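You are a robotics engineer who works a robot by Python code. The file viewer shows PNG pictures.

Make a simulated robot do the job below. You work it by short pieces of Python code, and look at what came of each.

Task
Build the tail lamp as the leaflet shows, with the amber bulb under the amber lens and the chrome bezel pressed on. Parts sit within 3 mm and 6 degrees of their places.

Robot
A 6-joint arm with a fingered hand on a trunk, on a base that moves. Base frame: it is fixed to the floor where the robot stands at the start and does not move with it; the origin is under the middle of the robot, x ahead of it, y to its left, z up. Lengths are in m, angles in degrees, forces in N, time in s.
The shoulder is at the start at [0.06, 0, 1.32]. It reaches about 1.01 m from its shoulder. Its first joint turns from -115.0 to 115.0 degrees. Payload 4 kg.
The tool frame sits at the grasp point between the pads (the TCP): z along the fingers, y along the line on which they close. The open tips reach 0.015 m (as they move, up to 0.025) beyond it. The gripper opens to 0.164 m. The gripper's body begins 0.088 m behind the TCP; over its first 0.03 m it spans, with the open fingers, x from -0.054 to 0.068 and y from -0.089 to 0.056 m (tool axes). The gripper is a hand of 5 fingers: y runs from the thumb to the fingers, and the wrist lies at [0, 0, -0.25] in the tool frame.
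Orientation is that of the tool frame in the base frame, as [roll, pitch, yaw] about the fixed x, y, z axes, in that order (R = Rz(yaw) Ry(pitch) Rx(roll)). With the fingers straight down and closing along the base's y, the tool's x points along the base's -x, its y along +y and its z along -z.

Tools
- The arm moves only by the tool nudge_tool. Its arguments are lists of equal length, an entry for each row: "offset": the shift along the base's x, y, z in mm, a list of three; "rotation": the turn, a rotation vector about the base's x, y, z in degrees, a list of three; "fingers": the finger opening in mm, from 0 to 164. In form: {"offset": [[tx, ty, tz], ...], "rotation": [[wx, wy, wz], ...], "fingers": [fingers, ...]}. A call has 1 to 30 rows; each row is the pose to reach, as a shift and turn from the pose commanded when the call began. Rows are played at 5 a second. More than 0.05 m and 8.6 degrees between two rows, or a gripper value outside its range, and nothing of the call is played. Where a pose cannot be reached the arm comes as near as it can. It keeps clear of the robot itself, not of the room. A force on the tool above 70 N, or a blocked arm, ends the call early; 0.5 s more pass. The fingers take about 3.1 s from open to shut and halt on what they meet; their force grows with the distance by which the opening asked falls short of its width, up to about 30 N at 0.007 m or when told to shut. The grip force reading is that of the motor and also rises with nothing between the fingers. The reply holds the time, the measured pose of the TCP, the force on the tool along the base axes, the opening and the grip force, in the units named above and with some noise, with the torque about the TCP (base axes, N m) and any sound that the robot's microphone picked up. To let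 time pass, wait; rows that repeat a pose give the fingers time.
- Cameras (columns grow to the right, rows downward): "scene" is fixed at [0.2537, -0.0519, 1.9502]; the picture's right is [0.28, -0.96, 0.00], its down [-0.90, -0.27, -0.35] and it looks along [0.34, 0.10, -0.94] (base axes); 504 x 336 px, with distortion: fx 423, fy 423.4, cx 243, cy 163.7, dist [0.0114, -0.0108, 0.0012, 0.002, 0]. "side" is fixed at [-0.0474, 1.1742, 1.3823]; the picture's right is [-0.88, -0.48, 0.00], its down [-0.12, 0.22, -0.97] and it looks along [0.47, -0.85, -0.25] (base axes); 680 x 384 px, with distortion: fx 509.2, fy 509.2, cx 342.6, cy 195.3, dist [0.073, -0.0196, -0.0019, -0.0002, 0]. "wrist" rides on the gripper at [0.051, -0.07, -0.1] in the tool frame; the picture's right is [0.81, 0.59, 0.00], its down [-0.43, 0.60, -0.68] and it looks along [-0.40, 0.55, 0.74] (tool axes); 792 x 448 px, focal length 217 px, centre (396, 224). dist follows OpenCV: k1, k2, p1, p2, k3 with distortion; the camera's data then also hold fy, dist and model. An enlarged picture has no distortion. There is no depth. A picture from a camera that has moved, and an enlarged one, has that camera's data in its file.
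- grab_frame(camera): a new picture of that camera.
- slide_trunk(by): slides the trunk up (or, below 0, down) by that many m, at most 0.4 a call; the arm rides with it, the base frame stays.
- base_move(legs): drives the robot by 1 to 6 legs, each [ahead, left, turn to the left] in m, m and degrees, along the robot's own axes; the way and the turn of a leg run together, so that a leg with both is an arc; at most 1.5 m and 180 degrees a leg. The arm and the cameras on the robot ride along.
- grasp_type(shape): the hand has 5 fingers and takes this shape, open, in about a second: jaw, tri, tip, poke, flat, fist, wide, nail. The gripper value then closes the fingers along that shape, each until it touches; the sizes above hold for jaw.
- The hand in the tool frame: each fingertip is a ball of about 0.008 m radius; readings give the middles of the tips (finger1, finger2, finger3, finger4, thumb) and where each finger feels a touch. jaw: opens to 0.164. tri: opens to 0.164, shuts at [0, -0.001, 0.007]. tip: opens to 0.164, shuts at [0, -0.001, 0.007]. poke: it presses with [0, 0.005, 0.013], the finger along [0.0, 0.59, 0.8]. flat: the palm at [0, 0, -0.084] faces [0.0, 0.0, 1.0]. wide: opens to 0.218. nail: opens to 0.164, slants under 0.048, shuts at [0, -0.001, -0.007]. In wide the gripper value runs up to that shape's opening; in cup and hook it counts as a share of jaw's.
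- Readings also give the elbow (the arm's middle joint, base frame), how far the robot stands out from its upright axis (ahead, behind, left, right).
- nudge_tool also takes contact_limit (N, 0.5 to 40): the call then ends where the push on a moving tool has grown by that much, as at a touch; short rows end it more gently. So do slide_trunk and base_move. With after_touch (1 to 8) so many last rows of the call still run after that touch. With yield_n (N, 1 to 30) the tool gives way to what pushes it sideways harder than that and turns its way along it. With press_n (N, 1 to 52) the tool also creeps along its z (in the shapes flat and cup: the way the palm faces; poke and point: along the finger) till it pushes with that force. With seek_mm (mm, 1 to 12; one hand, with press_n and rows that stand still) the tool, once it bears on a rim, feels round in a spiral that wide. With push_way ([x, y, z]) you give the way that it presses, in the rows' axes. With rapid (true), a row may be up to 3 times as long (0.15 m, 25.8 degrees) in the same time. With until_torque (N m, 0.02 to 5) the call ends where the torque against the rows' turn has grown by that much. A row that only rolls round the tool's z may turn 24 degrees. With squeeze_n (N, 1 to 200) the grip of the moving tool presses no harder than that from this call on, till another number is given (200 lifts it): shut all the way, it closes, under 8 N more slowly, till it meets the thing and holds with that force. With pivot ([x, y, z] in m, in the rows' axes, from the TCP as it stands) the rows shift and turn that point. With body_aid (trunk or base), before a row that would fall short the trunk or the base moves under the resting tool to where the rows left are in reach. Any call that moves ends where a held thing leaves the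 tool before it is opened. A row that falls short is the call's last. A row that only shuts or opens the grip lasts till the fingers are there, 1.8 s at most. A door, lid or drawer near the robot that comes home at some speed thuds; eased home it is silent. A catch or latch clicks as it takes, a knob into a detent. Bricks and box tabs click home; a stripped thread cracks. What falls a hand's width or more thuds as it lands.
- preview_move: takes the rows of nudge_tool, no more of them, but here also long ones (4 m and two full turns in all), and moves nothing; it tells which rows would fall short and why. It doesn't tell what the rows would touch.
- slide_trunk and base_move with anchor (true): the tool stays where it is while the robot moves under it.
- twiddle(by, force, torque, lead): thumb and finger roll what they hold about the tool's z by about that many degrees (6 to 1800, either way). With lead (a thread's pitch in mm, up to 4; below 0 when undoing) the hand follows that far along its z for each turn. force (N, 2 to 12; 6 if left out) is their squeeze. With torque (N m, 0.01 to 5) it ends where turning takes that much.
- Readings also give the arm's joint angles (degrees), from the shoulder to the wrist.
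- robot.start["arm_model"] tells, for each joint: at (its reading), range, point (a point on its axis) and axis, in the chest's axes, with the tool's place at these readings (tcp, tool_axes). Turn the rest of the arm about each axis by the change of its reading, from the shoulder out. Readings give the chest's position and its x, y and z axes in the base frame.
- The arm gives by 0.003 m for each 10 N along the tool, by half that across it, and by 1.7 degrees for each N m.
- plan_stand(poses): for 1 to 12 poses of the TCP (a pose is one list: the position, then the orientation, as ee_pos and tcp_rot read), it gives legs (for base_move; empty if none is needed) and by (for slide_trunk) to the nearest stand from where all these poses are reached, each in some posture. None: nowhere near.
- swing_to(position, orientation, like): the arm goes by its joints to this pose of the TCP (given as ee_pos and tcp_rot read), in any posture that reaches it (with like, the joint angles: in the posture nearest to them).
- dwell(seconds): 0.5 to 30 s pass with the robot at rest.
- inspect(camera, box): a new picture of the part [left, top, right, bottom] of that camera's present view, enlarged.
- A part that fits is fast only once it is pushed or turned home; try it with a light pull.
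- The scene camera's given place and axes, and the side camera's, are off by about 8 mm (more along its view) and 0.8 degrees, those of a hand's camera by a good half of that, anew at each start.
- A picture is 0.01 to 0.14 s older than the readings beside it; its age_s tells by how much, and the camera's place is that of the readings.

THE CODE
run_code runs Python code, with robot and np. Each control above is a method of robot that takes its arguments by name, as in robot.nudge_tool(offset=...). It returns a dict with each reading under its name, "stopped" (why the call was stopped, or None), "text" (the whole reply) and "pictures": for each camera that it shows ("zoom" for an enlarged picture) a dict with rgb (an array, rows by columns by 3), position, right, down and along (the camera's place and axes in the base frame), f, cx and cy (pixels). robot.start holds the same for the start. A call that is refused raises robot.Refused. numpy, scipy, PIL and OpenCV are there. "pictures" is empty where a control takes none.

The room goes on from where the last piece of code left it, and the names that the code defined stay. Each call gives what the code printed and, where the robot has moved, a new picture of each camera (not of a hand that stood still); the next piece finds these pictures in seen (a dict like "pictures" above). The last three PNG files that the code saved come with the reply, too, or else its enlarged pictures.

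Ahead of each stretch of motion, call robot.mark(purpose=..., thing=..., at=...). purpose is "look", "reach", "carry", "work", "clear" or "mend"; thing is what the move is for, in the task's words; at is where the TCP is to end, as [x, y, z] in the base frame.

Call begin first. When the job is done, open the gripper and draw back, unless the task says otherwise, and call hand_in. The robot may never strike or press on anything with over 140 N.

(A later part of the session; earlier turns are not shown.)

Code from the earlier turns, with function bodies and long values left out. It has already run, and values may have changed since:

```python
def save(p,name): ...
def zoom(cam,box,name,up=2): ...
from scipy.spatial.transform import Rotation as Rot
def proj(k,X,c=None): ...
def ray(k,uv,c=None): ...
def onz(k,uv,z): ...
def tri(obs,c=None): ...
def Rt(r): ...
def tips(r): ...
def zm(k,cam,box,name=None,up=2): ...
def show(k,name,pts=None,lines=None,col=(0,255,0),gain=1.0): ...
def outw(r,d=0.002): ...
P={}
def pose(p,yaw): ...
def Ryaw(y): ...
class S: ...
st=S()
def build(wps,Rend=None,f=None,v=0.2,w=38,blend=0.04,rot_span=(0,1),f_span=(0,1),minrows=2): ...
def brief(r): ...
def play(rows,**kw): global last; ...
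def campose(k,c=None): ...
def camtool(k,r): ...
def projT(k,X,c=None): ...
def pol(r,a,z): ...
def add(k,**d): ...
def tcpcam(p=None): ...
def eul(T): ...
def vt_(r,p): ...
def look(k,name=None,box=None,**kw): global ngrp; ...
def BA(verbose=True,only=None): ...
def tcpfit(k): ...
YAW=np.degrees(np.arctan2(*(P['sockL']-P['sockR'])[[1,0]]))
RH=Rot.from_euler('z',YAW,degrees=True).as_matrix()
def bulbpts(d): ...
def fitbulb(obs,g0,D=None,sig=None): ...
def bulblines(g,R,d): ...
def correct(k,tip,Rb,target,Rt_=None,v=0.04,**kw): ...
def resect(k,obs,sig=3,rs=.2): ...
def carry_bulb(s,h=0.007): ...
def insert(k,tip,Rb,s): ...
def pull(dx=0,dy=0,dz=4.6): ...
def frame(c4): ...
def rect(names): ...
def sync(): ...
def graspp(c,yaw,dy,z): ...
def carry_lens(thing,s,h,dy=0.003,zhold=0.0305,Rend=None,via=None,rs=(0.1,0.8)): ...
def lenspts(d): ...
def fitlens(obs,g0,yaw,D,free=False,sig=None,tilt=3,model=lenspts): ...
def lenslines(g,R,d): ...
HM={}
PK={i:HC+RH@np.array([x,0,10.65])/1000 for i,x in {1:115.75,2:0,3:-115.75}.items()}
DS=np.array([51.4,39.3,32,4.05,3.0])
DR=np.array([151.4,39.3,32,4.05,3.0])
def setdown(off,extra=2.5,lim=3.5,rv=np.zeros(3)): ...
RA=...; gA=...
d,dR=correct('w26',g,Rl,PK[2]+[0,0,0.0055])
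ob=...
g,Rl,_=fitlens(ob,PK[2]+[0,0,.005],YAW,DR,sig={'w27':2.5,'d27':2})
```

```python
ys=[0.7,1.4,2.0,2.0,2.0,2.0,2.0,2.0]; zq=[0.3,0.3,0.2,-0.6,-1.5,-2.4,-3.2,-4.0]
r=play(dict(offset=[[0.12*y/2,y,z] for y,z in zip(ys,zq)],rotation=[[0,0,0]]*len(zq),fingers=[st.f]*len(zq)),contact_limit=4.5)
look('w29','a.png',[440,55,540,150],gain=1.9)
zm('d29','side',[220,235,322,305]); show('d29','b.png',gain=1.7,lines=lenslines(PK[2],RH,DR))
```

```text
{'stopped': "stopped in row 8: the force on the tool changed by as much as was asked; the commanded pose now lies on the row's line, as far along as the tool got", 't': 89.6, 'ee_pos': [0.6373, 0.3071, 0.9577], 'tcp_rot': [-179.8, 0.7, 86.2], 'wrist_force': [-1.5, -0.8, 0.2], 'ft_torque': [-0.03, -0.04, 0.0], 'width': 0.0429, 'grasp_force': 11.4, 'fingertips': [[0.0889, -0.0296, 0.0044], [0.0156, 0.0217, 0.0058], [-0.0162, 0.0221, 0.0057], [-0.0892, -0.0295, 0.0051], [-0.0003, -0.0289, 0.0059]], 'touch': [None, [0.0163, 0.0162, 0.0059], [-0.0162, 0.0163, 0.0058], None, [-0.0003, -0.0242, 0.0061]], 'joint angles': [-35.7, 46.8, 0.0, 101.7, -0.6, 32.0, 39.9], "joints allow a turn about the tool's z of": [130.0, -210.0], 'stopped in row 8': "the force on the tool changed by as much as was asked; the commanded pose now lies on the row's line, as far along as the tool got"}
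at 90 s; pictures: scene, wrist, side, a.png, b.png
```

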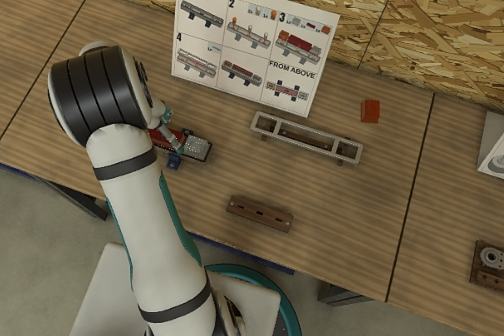

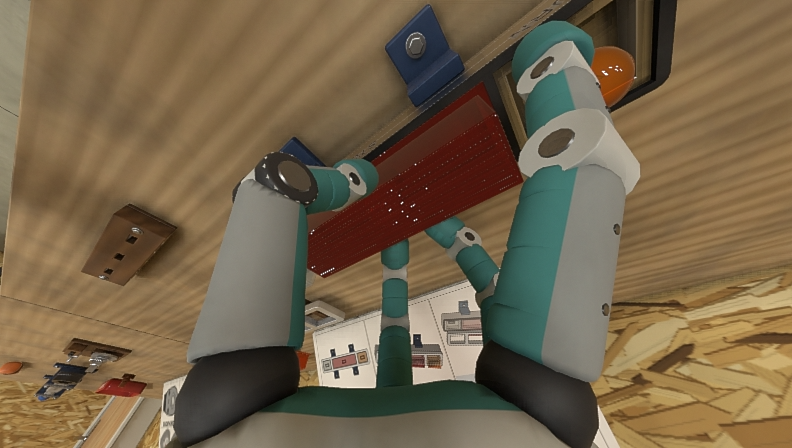

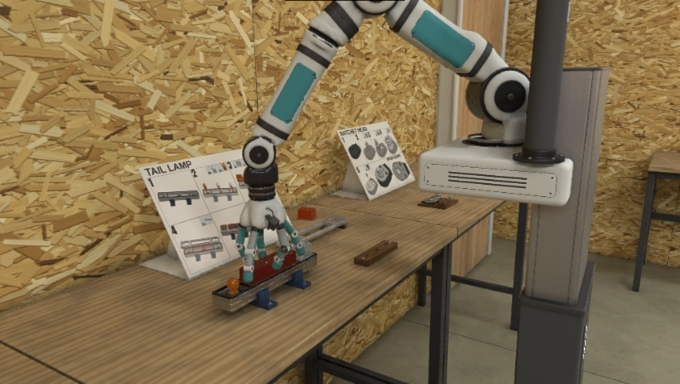

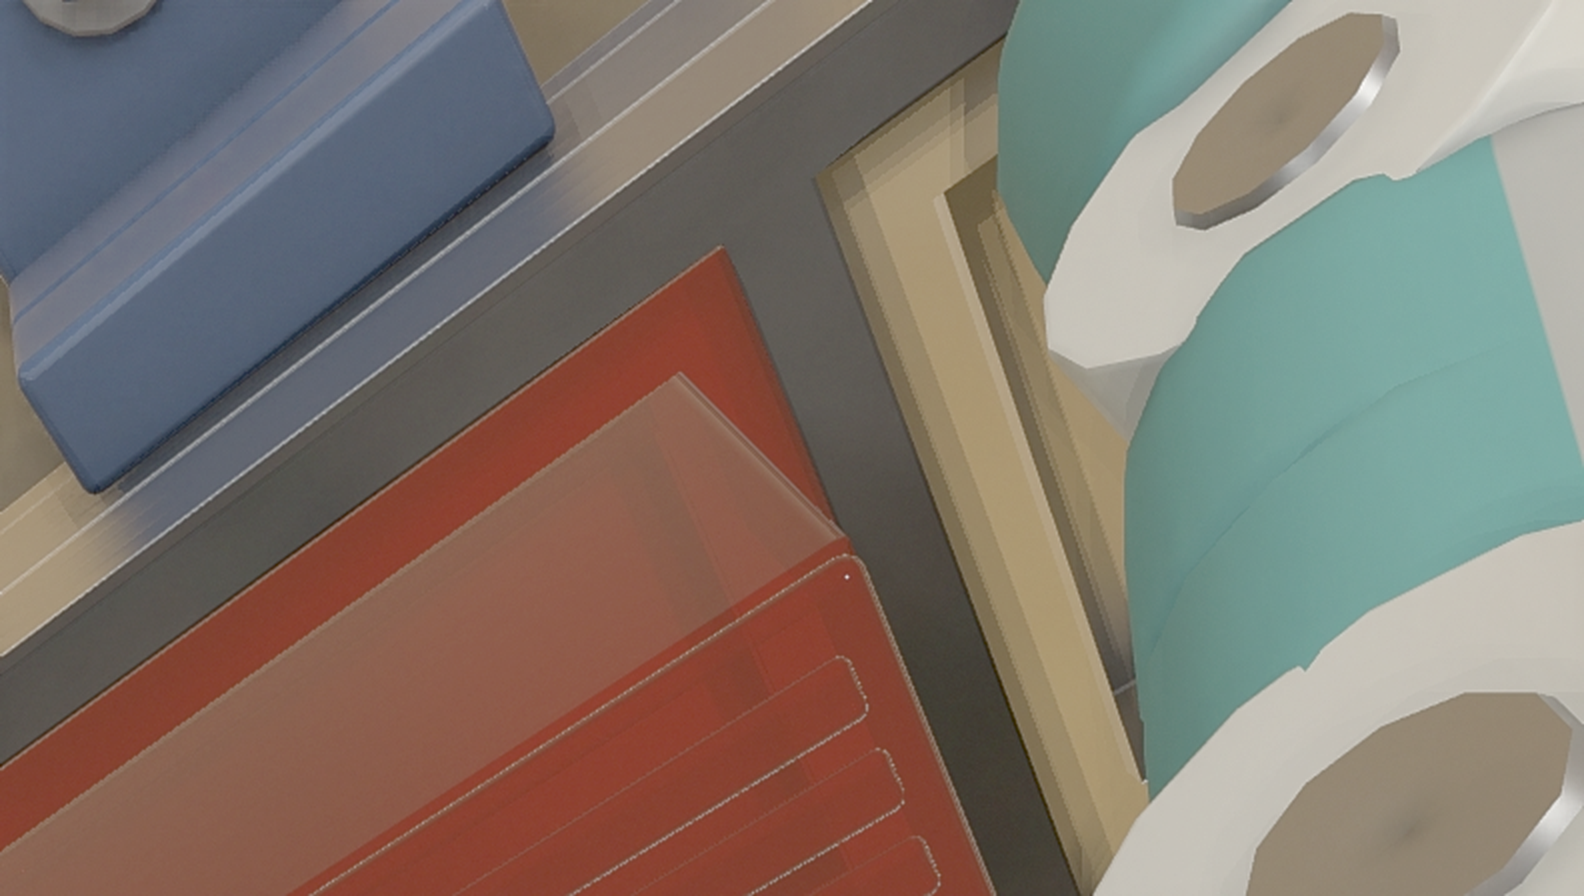

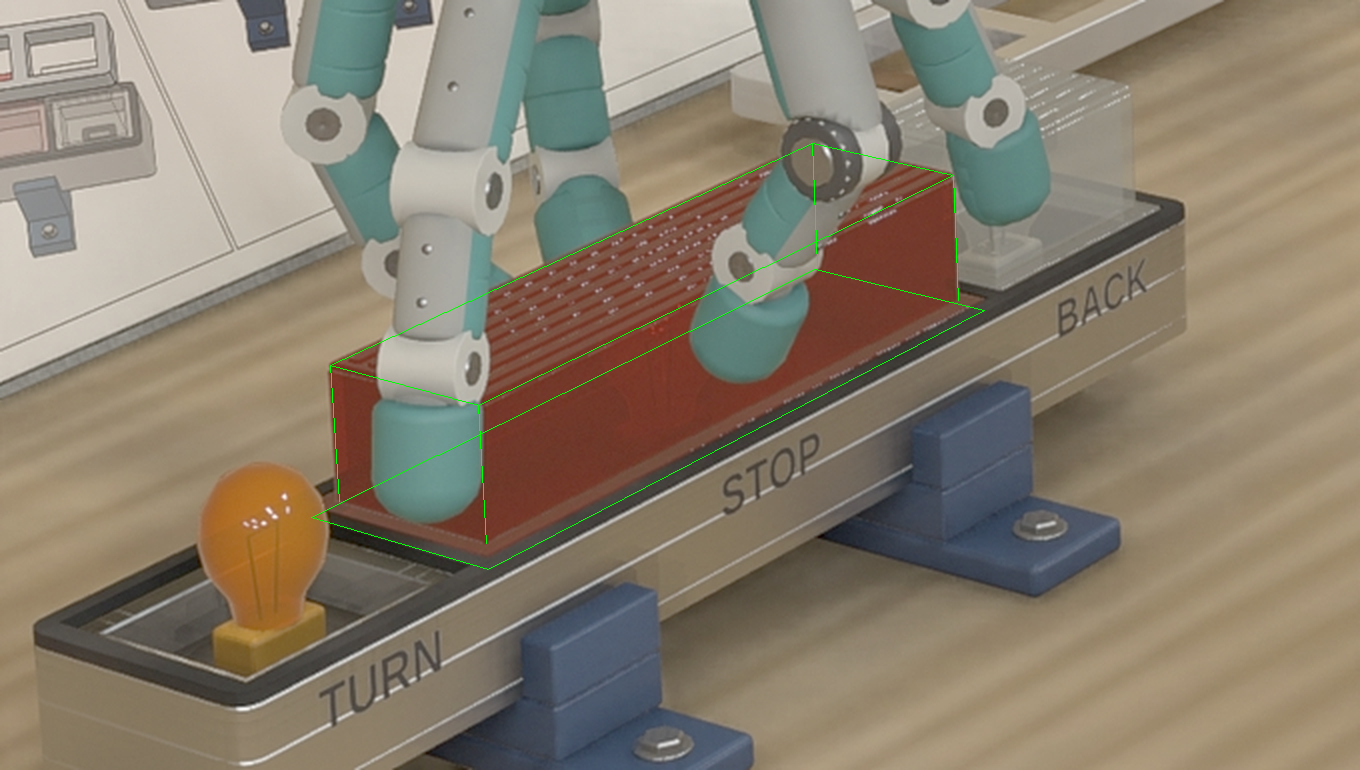

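```python
robot.mark(purpose='clear',thing='red lens',at=[0.637,0.307,1.0])
r=play(dict(offset=[[-0.6,0,0],[-0.6,0,0]],rotation=[[0,0,0]]*2,fingers=[46,60])); sync()
TH=9.0
def Rtilt(yaw): return Ryaw(yaw)*Rot.from_euler('y',-TH,degrees=True)
aA=190.23; RAm=Rtilt(aA)
cc=gA+Ryaw(aA).apply([0.003,0.003,0]); cc[2]=0.9121-0.0072
gAm=cc-RAm.apply([0,0,0.006]); print(gAm,RAm.as_matrix())
hov=gAm-RAm.apply([0,0,0.045])
robot.mark(purpose='reach',thing='amber lens',at=gAm.round(4).tolist())
p0=st.p.copy()
rows=build([[p0[0],p0[1],1.025],[0.69,-0.215,1.025],hov-RAm.apply([0,0,0.05]),hov],RAm,f=62,v=0.2,blend=[0.04,0.1,0.04],rot_span=(0.12,0.8))
pv=robot.preview_move(**rows)['text']; print(pv, len(rows['offset']))
if pv.startswith('every row'):
    r=play(rows)
    look('w30','a.png',gain=1.4,lines=lenslines(gA,RA,DS))
    zm('d30','side',[255,165,368,229]); show('d30','b.png',gain=1.5)
zm('d30h','side',[220,235,322,305]); show('d30h','c.png',gain=1.7,lines=lenslines(PK[2],RH,DR)+lenslines(PK[3],RH,DS))
```

```text
{'stopped': None, 't': 91.1, 'ee_pos': [0.6364, 0.3058, 0.9575], 'tcp_rot': [-179.7, 0.7, 86.2], 'wrist_force': [0.7, -0.3, -1.2], 'ft_torque': [-0.02, 0.01, -0.01], 'width': 0.0626, 'grasp_force': 0.1, 'fingertips': [[0.1109, -0.0363, -0.0088], [0.0216, 0.0311, 0.0063], [-0.0233, 0.0311, 0.0063], [-0.1118, -0.0356, -0.0103], [0.0003, -0.0384, 0.0058]], 'joint angles': [-35.7, 46.7, 0.0, 101.9, -0.6, 31.9, 39.8], "joints allow a turn about the tool's z of": [130.0, -210.0]}
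sync [0.6361 0.3068 0.958 ] [0.6364, 0.3058, 0.9575] [0.6362 0.3065 0.9575]
[ 0.8803 -0.24    0.9108] [[-0.972  -0.1776  0.1539]
 [-0.1754  0.9841  0.0278]
 [-0.1564  0.     -0.9877]]
every row is in reach
fingertips at the last pose, as now bent (base frame): [[0.772, -0.296, 0.946], [0.848, -0.214, 0.945], [0.892, -0.205, 0.953], [0.988, -0.256, 0.983], [0.882, -0.277, 0.949]] 26
{'stopped': None, 't': 97.4, 'ee_pos': [0.8757, -0.241, 0.9543], 'tcp_rot': [-180.0, 9.4, -169.4], 'wrist_force': [0.4, 0.8, 0.0], 'ft_torque': [-0.03, -0.01, -0.03], 'width': 0.0634, 'grasp_force': 0.0, 'fingertips': [[0.1131, -0.0371, -0.0111], [0.0216, 0.0311, 0.0063], [-0.0233, 0.0311, 0.0063], [-0.1132, -0.0371, -0.0116], [0.0, -0.0391, 0.0061]], 'joint angles': [21.6, 65.3, 0.0, 64.7, 7.4, 42.0, -127.4], "joints allow a turn about the tool's z of": [300.0, -40.0]}
at 97 s; pictures: scene, wrist, side, a.png, b.png, c.png
```

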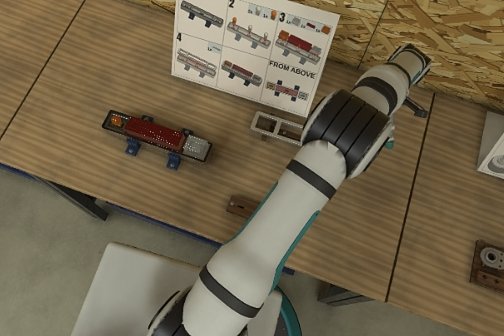

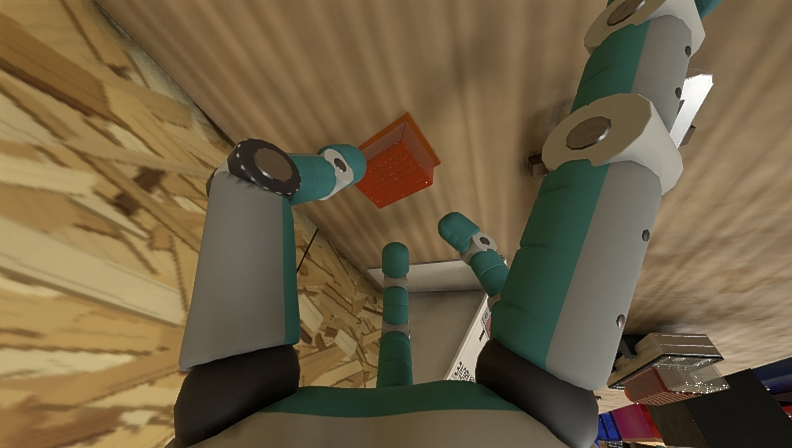

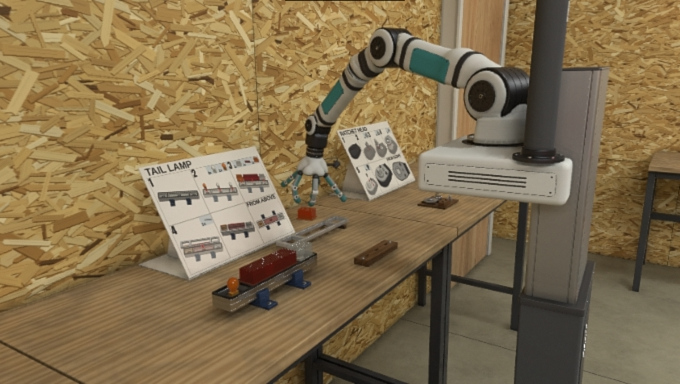

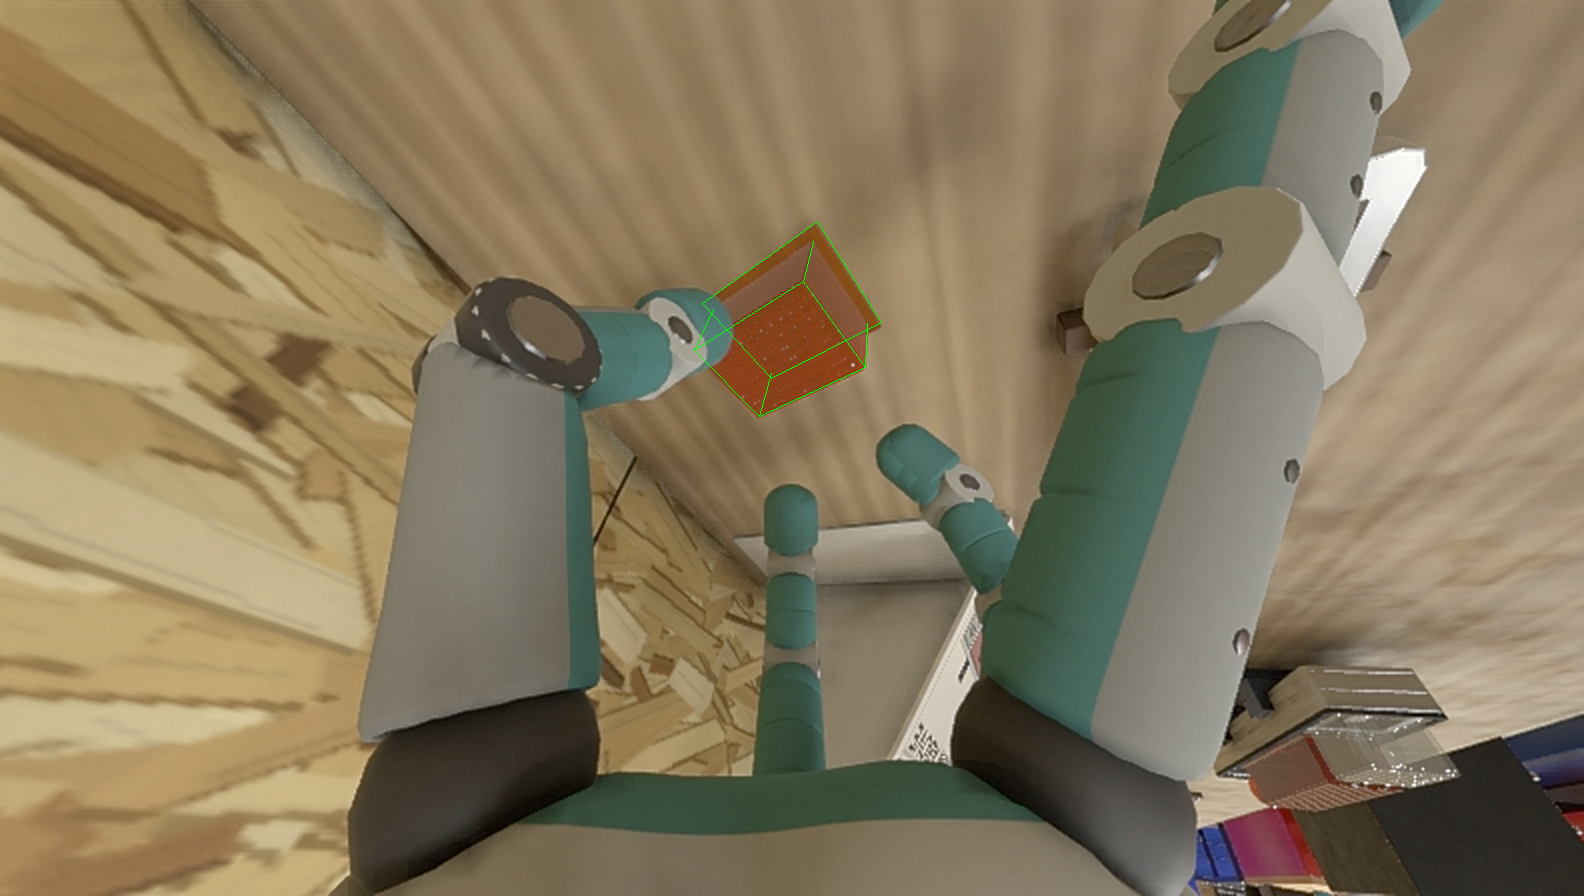

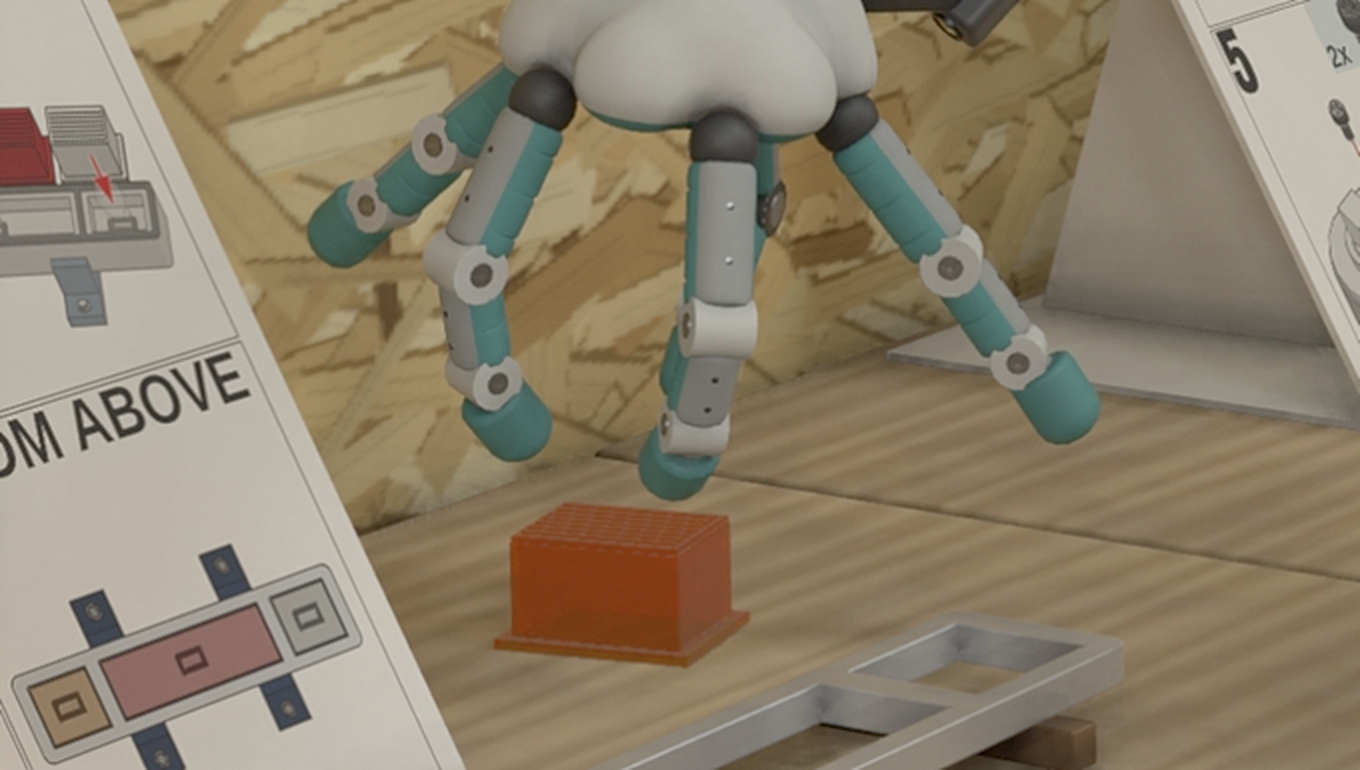

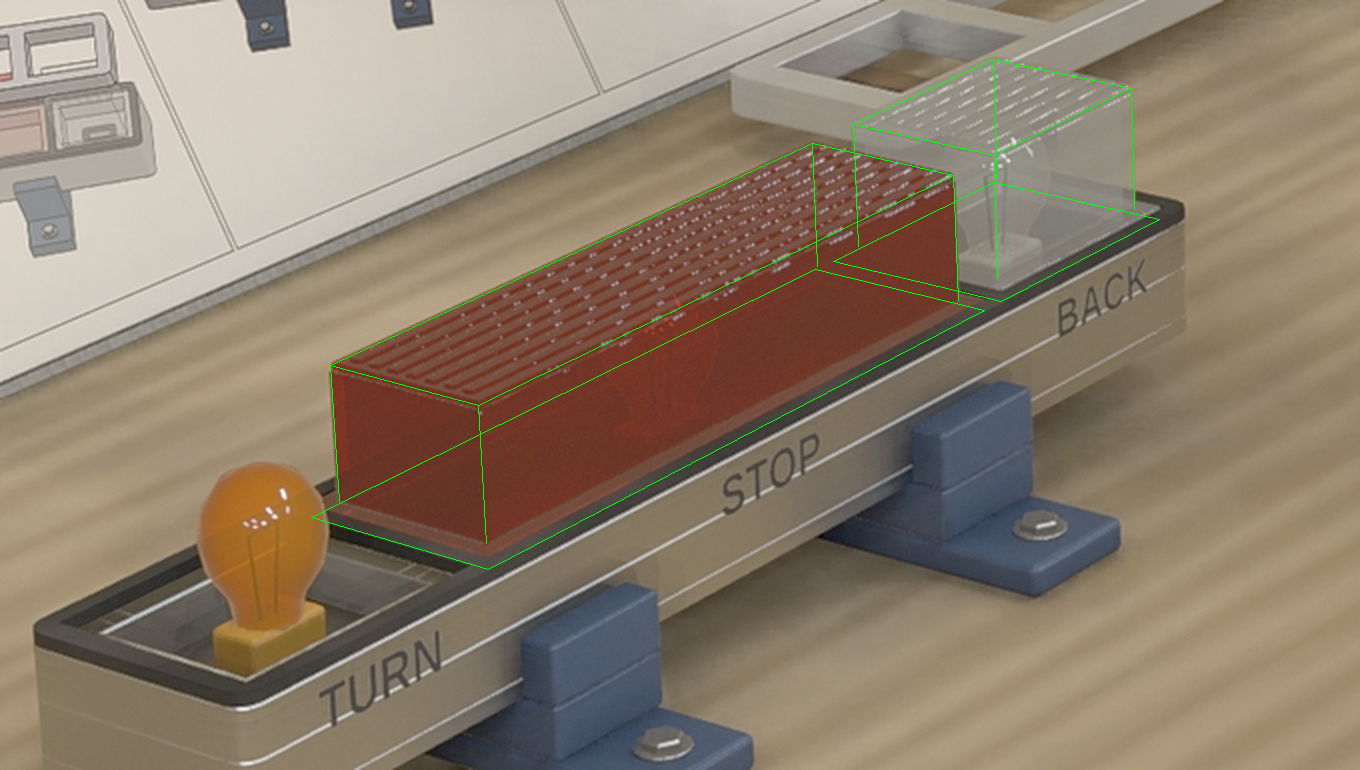

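```python
for n,v in lenspts(DS).items(): P['A'+n]=gA+RA@v
resect('w30',dict(AbLN=(818,222),AtLN=(803,283),AtLF=(864,369),AtRF=(760,416),AfLF=(881,325)),sig=1.5)
o,T=tcpfit('w30'); d=gAm-o; print(d*1000); dR=RAm*Rot.from_matrix(T).inv(); print(dR.as_rotvec(degrees=True))
r=play(build([st.p+d],dR*st.R,v=0.06))
look('w31','a.png',[270,110,522,300],gain=1.4,lines=lenslines(gA,RA,DS))
zm('d31','side',[255,175,368,239]); show('d31','b.png',gain=1.5)
```

```text
resect [ 0.2 -0.2 -0.4] [-0.04 -0.01 -0.02] [-1.  1.  0. -1.  1. -1. -0.  1. -0.  2.]
tcp [ 0.874  -0.2406  0.9547] [-179.749     9.3527 -169.3631]
[  6.3619   0.6204 -43.891 ]
[ 0.1798  0.3917 -0.3668]
{'stopped': None, 't': 98.8, 'ee_pos': [0.8816, -0.2393, 0.9094], 'tcp_rot': [-180.0, 9.1, -170.0], 'wrist_force': [-0.8, -0.2, -0.1], 'ft_torque': [0.02, 0.02, 0.0], 'width': 0.0634, 'grasp_force': 0.0, 'fingertips': [[0.1131, -0.0371, -0.0111], [0.0216, 0.0311, 0.0063], [-0.0233, 0.0311, 0.0063], [-0.1132, -0.0371, -0.0116], [0.0, -0.0391, 0.0061]], 'joint angles': [21.3, 71.7, 0.0, 59.1, 7.2, 41.4, -126.6], "joints allow a turn about the tool's z of": [300.0, -40.0]}
at 99 s; pictures: scene, wrist, side, a.png, b.png
```

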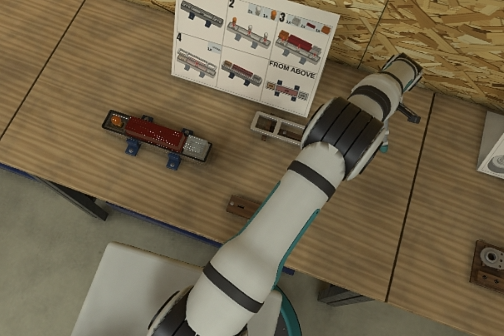

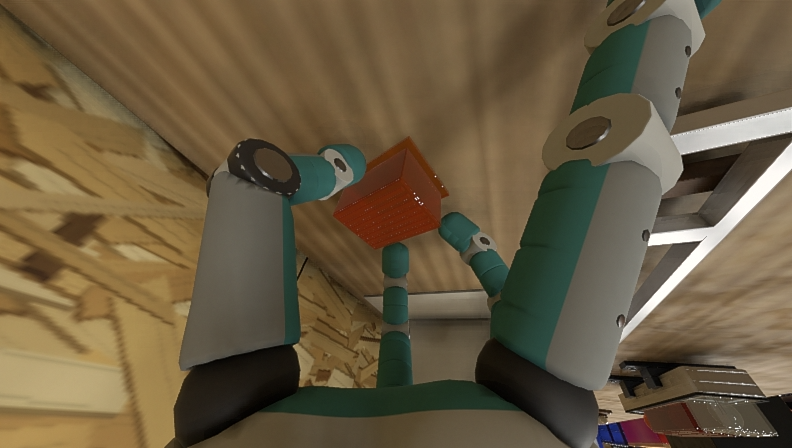

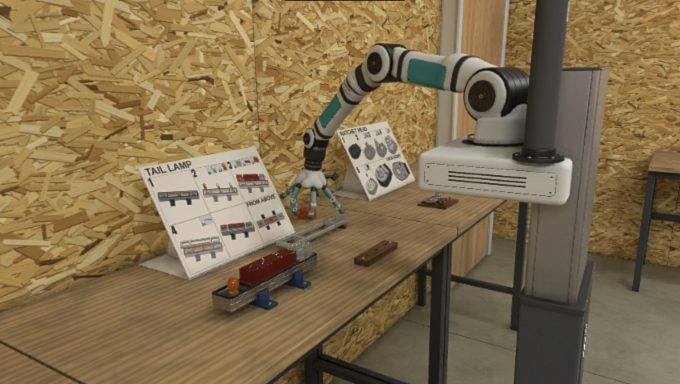

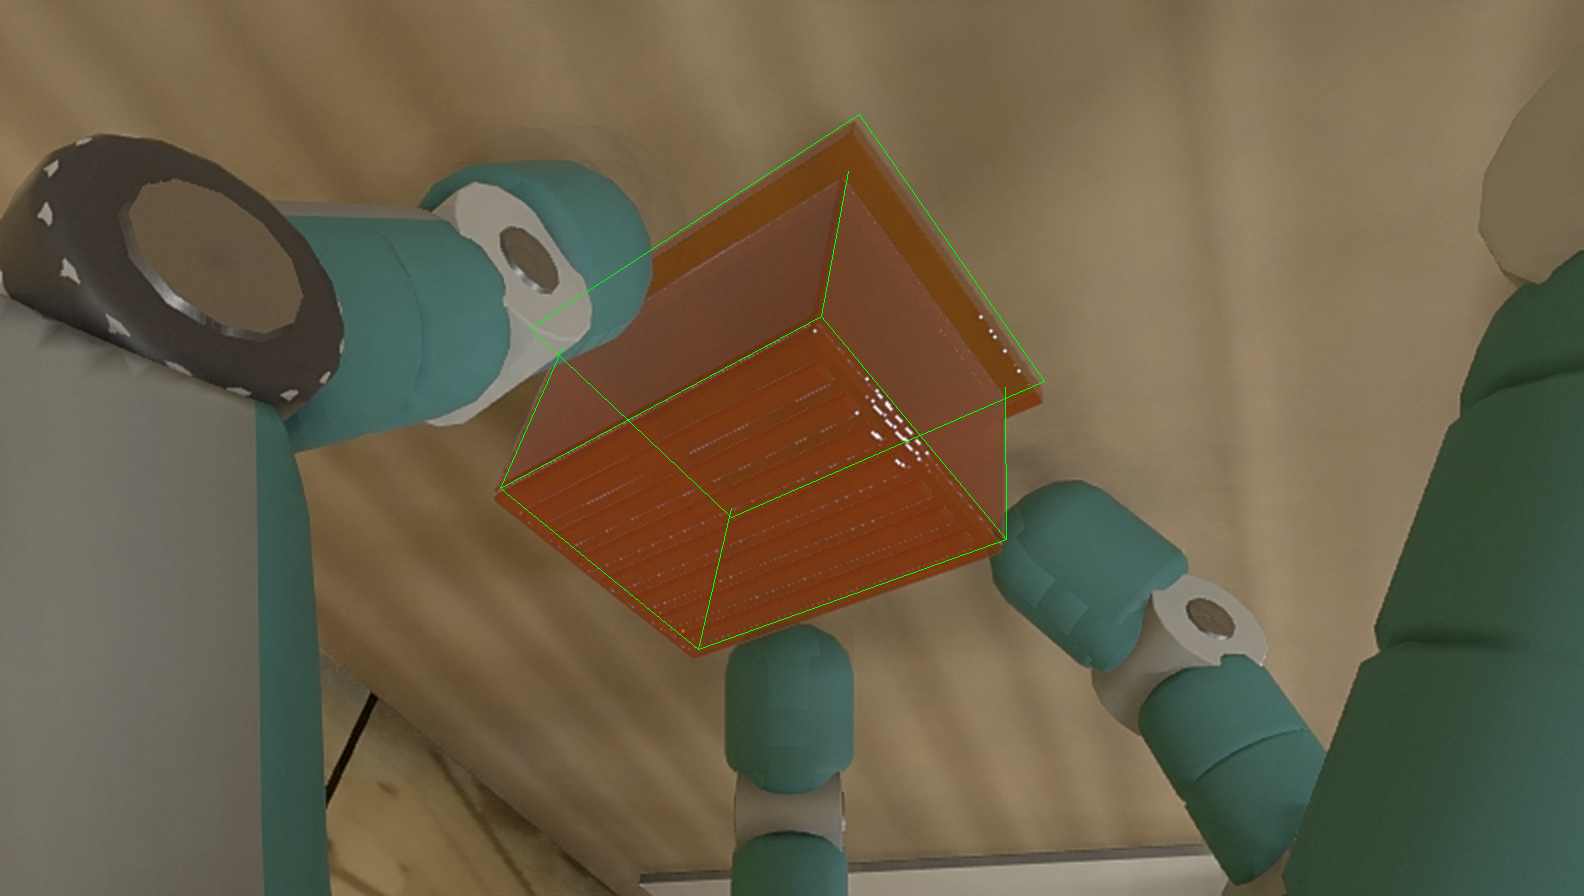

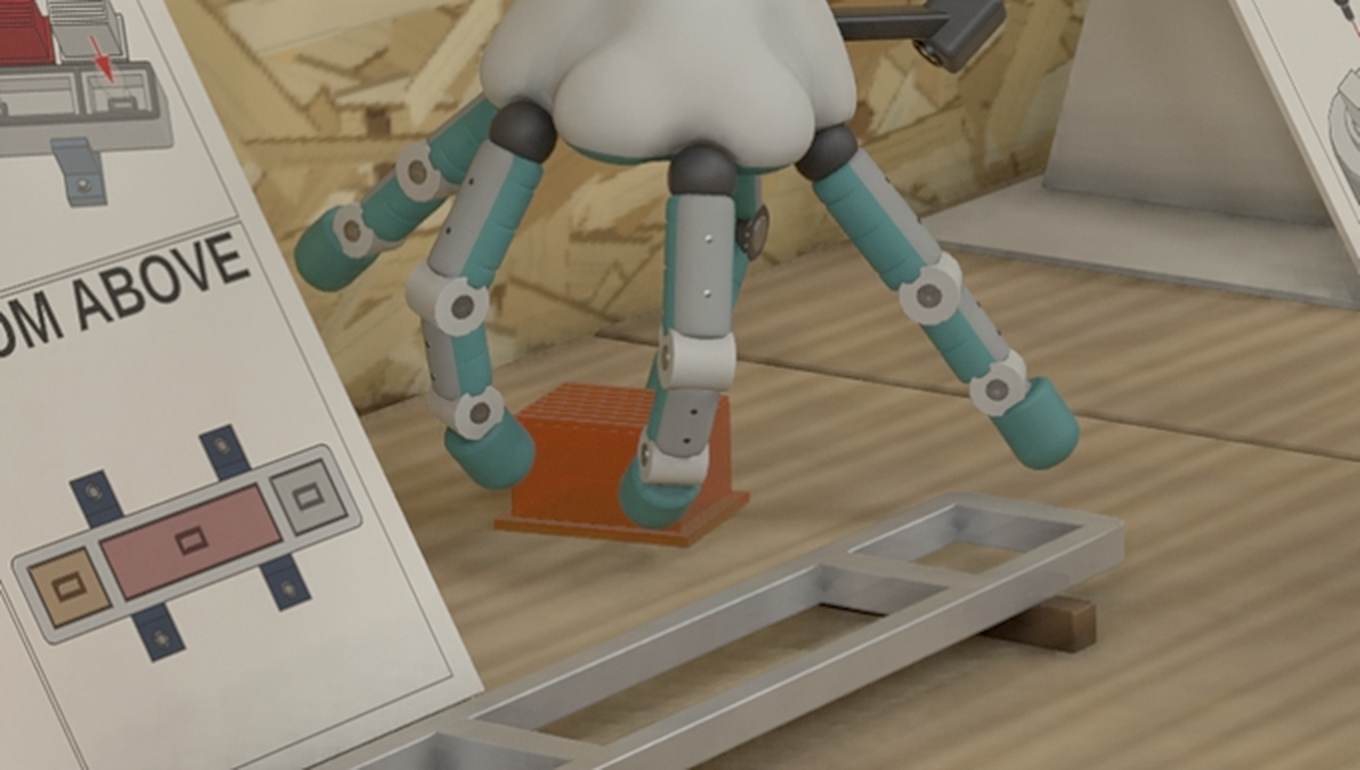

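```python
resect('w31',dict(AbLN=(857,117),AtLN=(817,326),AtLF=(1002,551),AtRF=(694,658),AtRN=(494,498),AfLF=(1043,402)),sig=2.5)
o,T=tcpfit('w31'); d=np.clip((gAm-o)*1000,-2,2); print(d)
r=play(dict(offset=[(d*.6).tolist()]+[d.tolist()]*4,rotation=[[0,0,0]]*5,fingers=[55,47,41,37,37]),squeeze_n=12)
look('w32','a.png',[270,110,522,300],gain=1.4,lines=lenslines(gA,RA,DS))
zm('d32','side',[255,175,368,239]); show('d32','b.png',gain=1.5)
```

```text
resect [ 0.4 -1.2  1.1] [-0.01  0.03 -0.03] [-1.  4. -0. -1.  2. -1. -0. -0. -0. -1.  0.  1.]
tcp [ 0.881  -0.2387  0.9092] [-179.9933    9.071  -169.8123]
[-0.6654 -1.3091  1.589 ]
{'stopped': None, 't': 101.1, 'ee_pos': [0.8807, -0.2415, 0.9122], 'tcp_rot': [-180.0, 9.2, -170.0], 'wrist_force': [-1.6, 0.7, -0.1], 'mean force': [0.21, 0.03, -0.19], 'ft_torque': [0.0, 0.01, 0.02], 'width': 0.0446, 'grasp_force': 12.1, 'fingertips': [[0.0981, -0.0316, 0.0014], [0.0165, 0.023, 0.0061], [-0.0162, 0.0223, 0.0059], [-0.0981, -0.0329, 0.0008], [-0.0002, -0.0283, 0.0057]], 'touch': [None, [0.0152, 0.0171, 0.0053], [-0.0159, 0.0171, 0.0059], None, [0.0, -0.0228, 0.0065]], 'joint angles': [21.4, 71.2, 0.0, 59.9, 7.3, 41.2, -126.8], "joints allow a turn about the tool's z of": [300.0, -40.0]}
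at 101 s; pictures: scene, wrist, side, a.png, b.png
```

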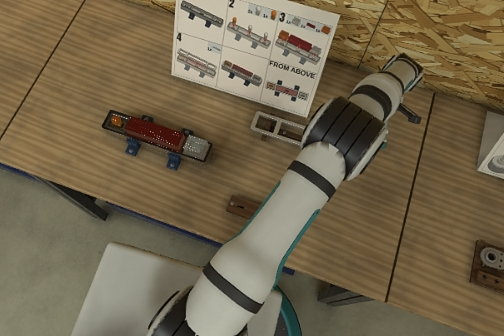

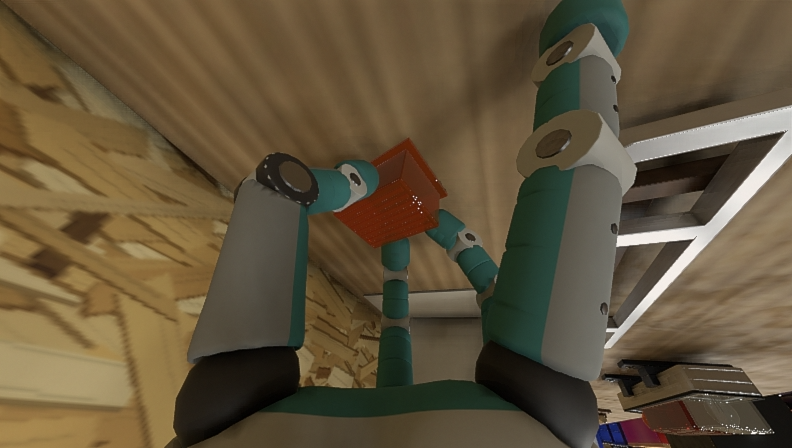

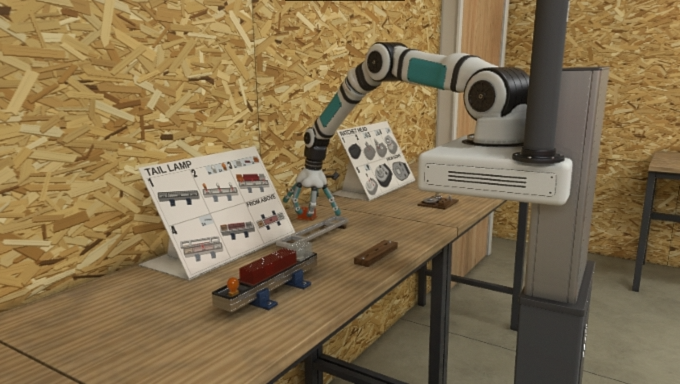

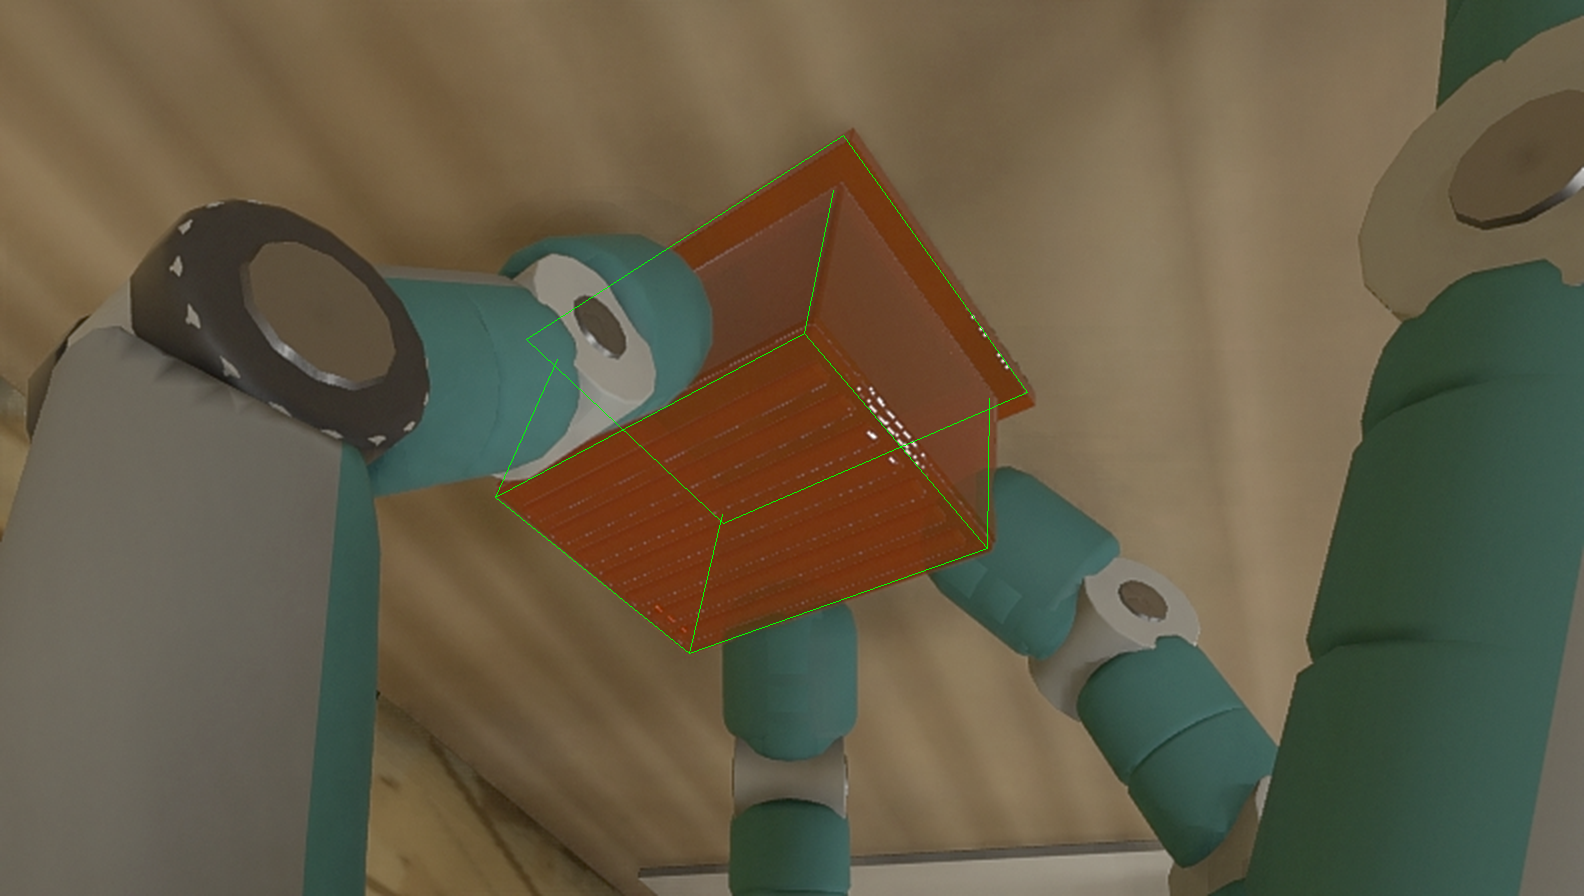

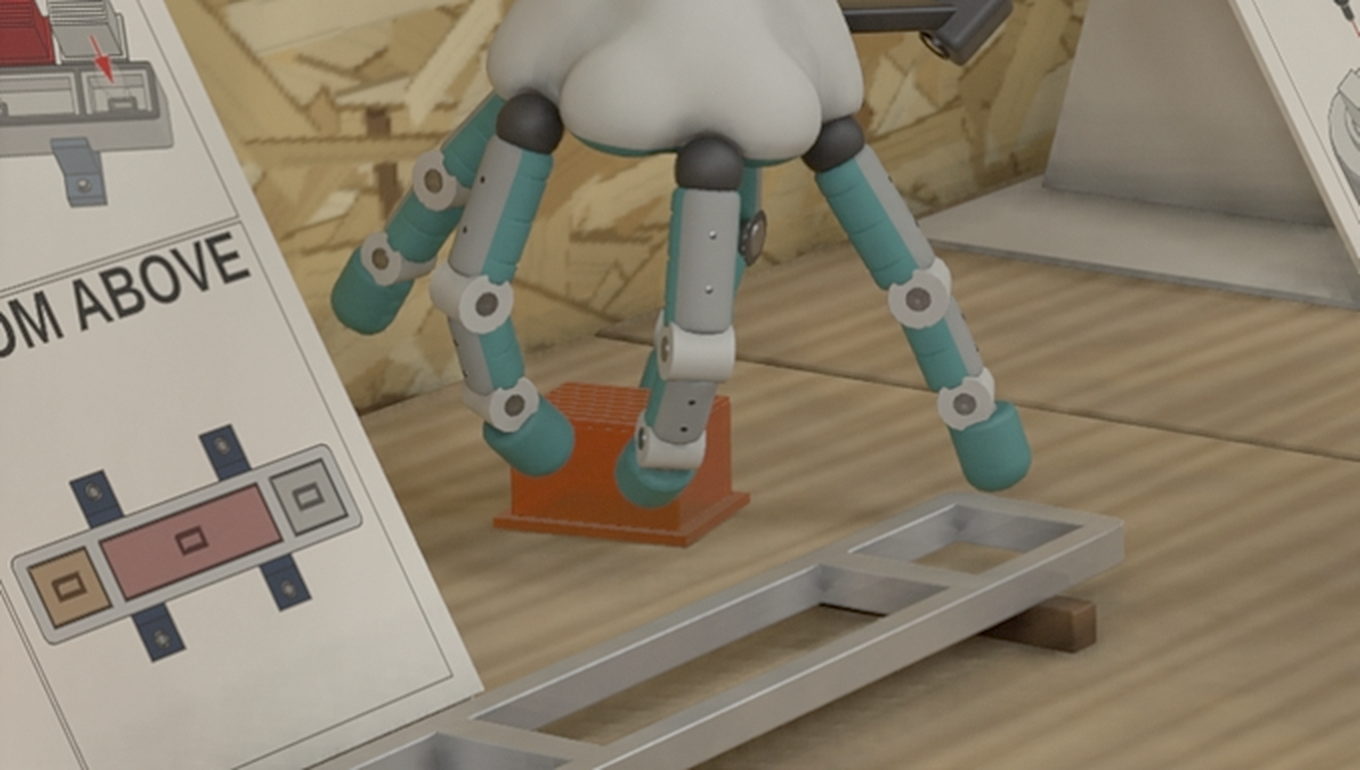

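```python
relA=RAm.inv().apply(gA-gAm); Rp=Rtilt(YAW); e=PK[1]+[0,0,0.041]-Rp.apply(relA); print(relA,e)
robot.mark(purpose='carry',thing='amber lens',at=(e-[0,0,0.041]).round(4).tolist())
p0=st.p.copy()
rows=build([p0-RAm.apply([0,0,0.09]),[0.69,-0.2,1.035],[e[0],e[1],1.035],e],Rp,v=0.22,blend=[0.05,0.1,0.03],rot_span=(0.2,0.85))
pv=robot.preview_move(**rows)['text']; print(pv[:40], len(rows['offset']))
if pv.startswith('every row'):
    r=play(rows)
    look('w33','a.png',[270,80,522,290],gain=1.5,pts=list(HM.values()))
    zm('d33','side',[190,240,290,316]); show('d33','b.png',gain=1.6)
```

```text
[ 0.0009 -0.003   0.0309] [0.6428 0.4209 0.9987]
every row is in reach
fingertips at the  27
{'stopped': None, 't': 107.6, 'ee_pos': [0.6439, 0.4205, 0.9981], 'tcp_rot': [-179.6, 9.2, 87.1], 'wrist_force': [-0.7, 0.6, -1.4], 'ft_torque': [0.01, 0.02, 0.03], 'width': 0.045, 'grasp_force': 12.0, 'fingertips': [[0.0894, -0.0288, 0.0056], [0.0161, 0.022, 0.0051], [-0.0167, 0.0205, 0.0048], [-0.0889, -0.0288, 0.0048], [0.0, -0.0286, 0.0064]], 'touch': [None, [0.0163, 0.0155, 0.0041], [-0.0176, 0.0159, 0.0065], None, [-0.0002, -0.0236, 0.0067]], 'joint angles': [-46.3, 54.6, 0.0, 78.3, -7.0, 54.5, 53.7], "joints allow a turn about the tool's z of": [110.0, -220.0]}
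at 108 s; pictures: scene, wrist, side, a.png, b.png
```

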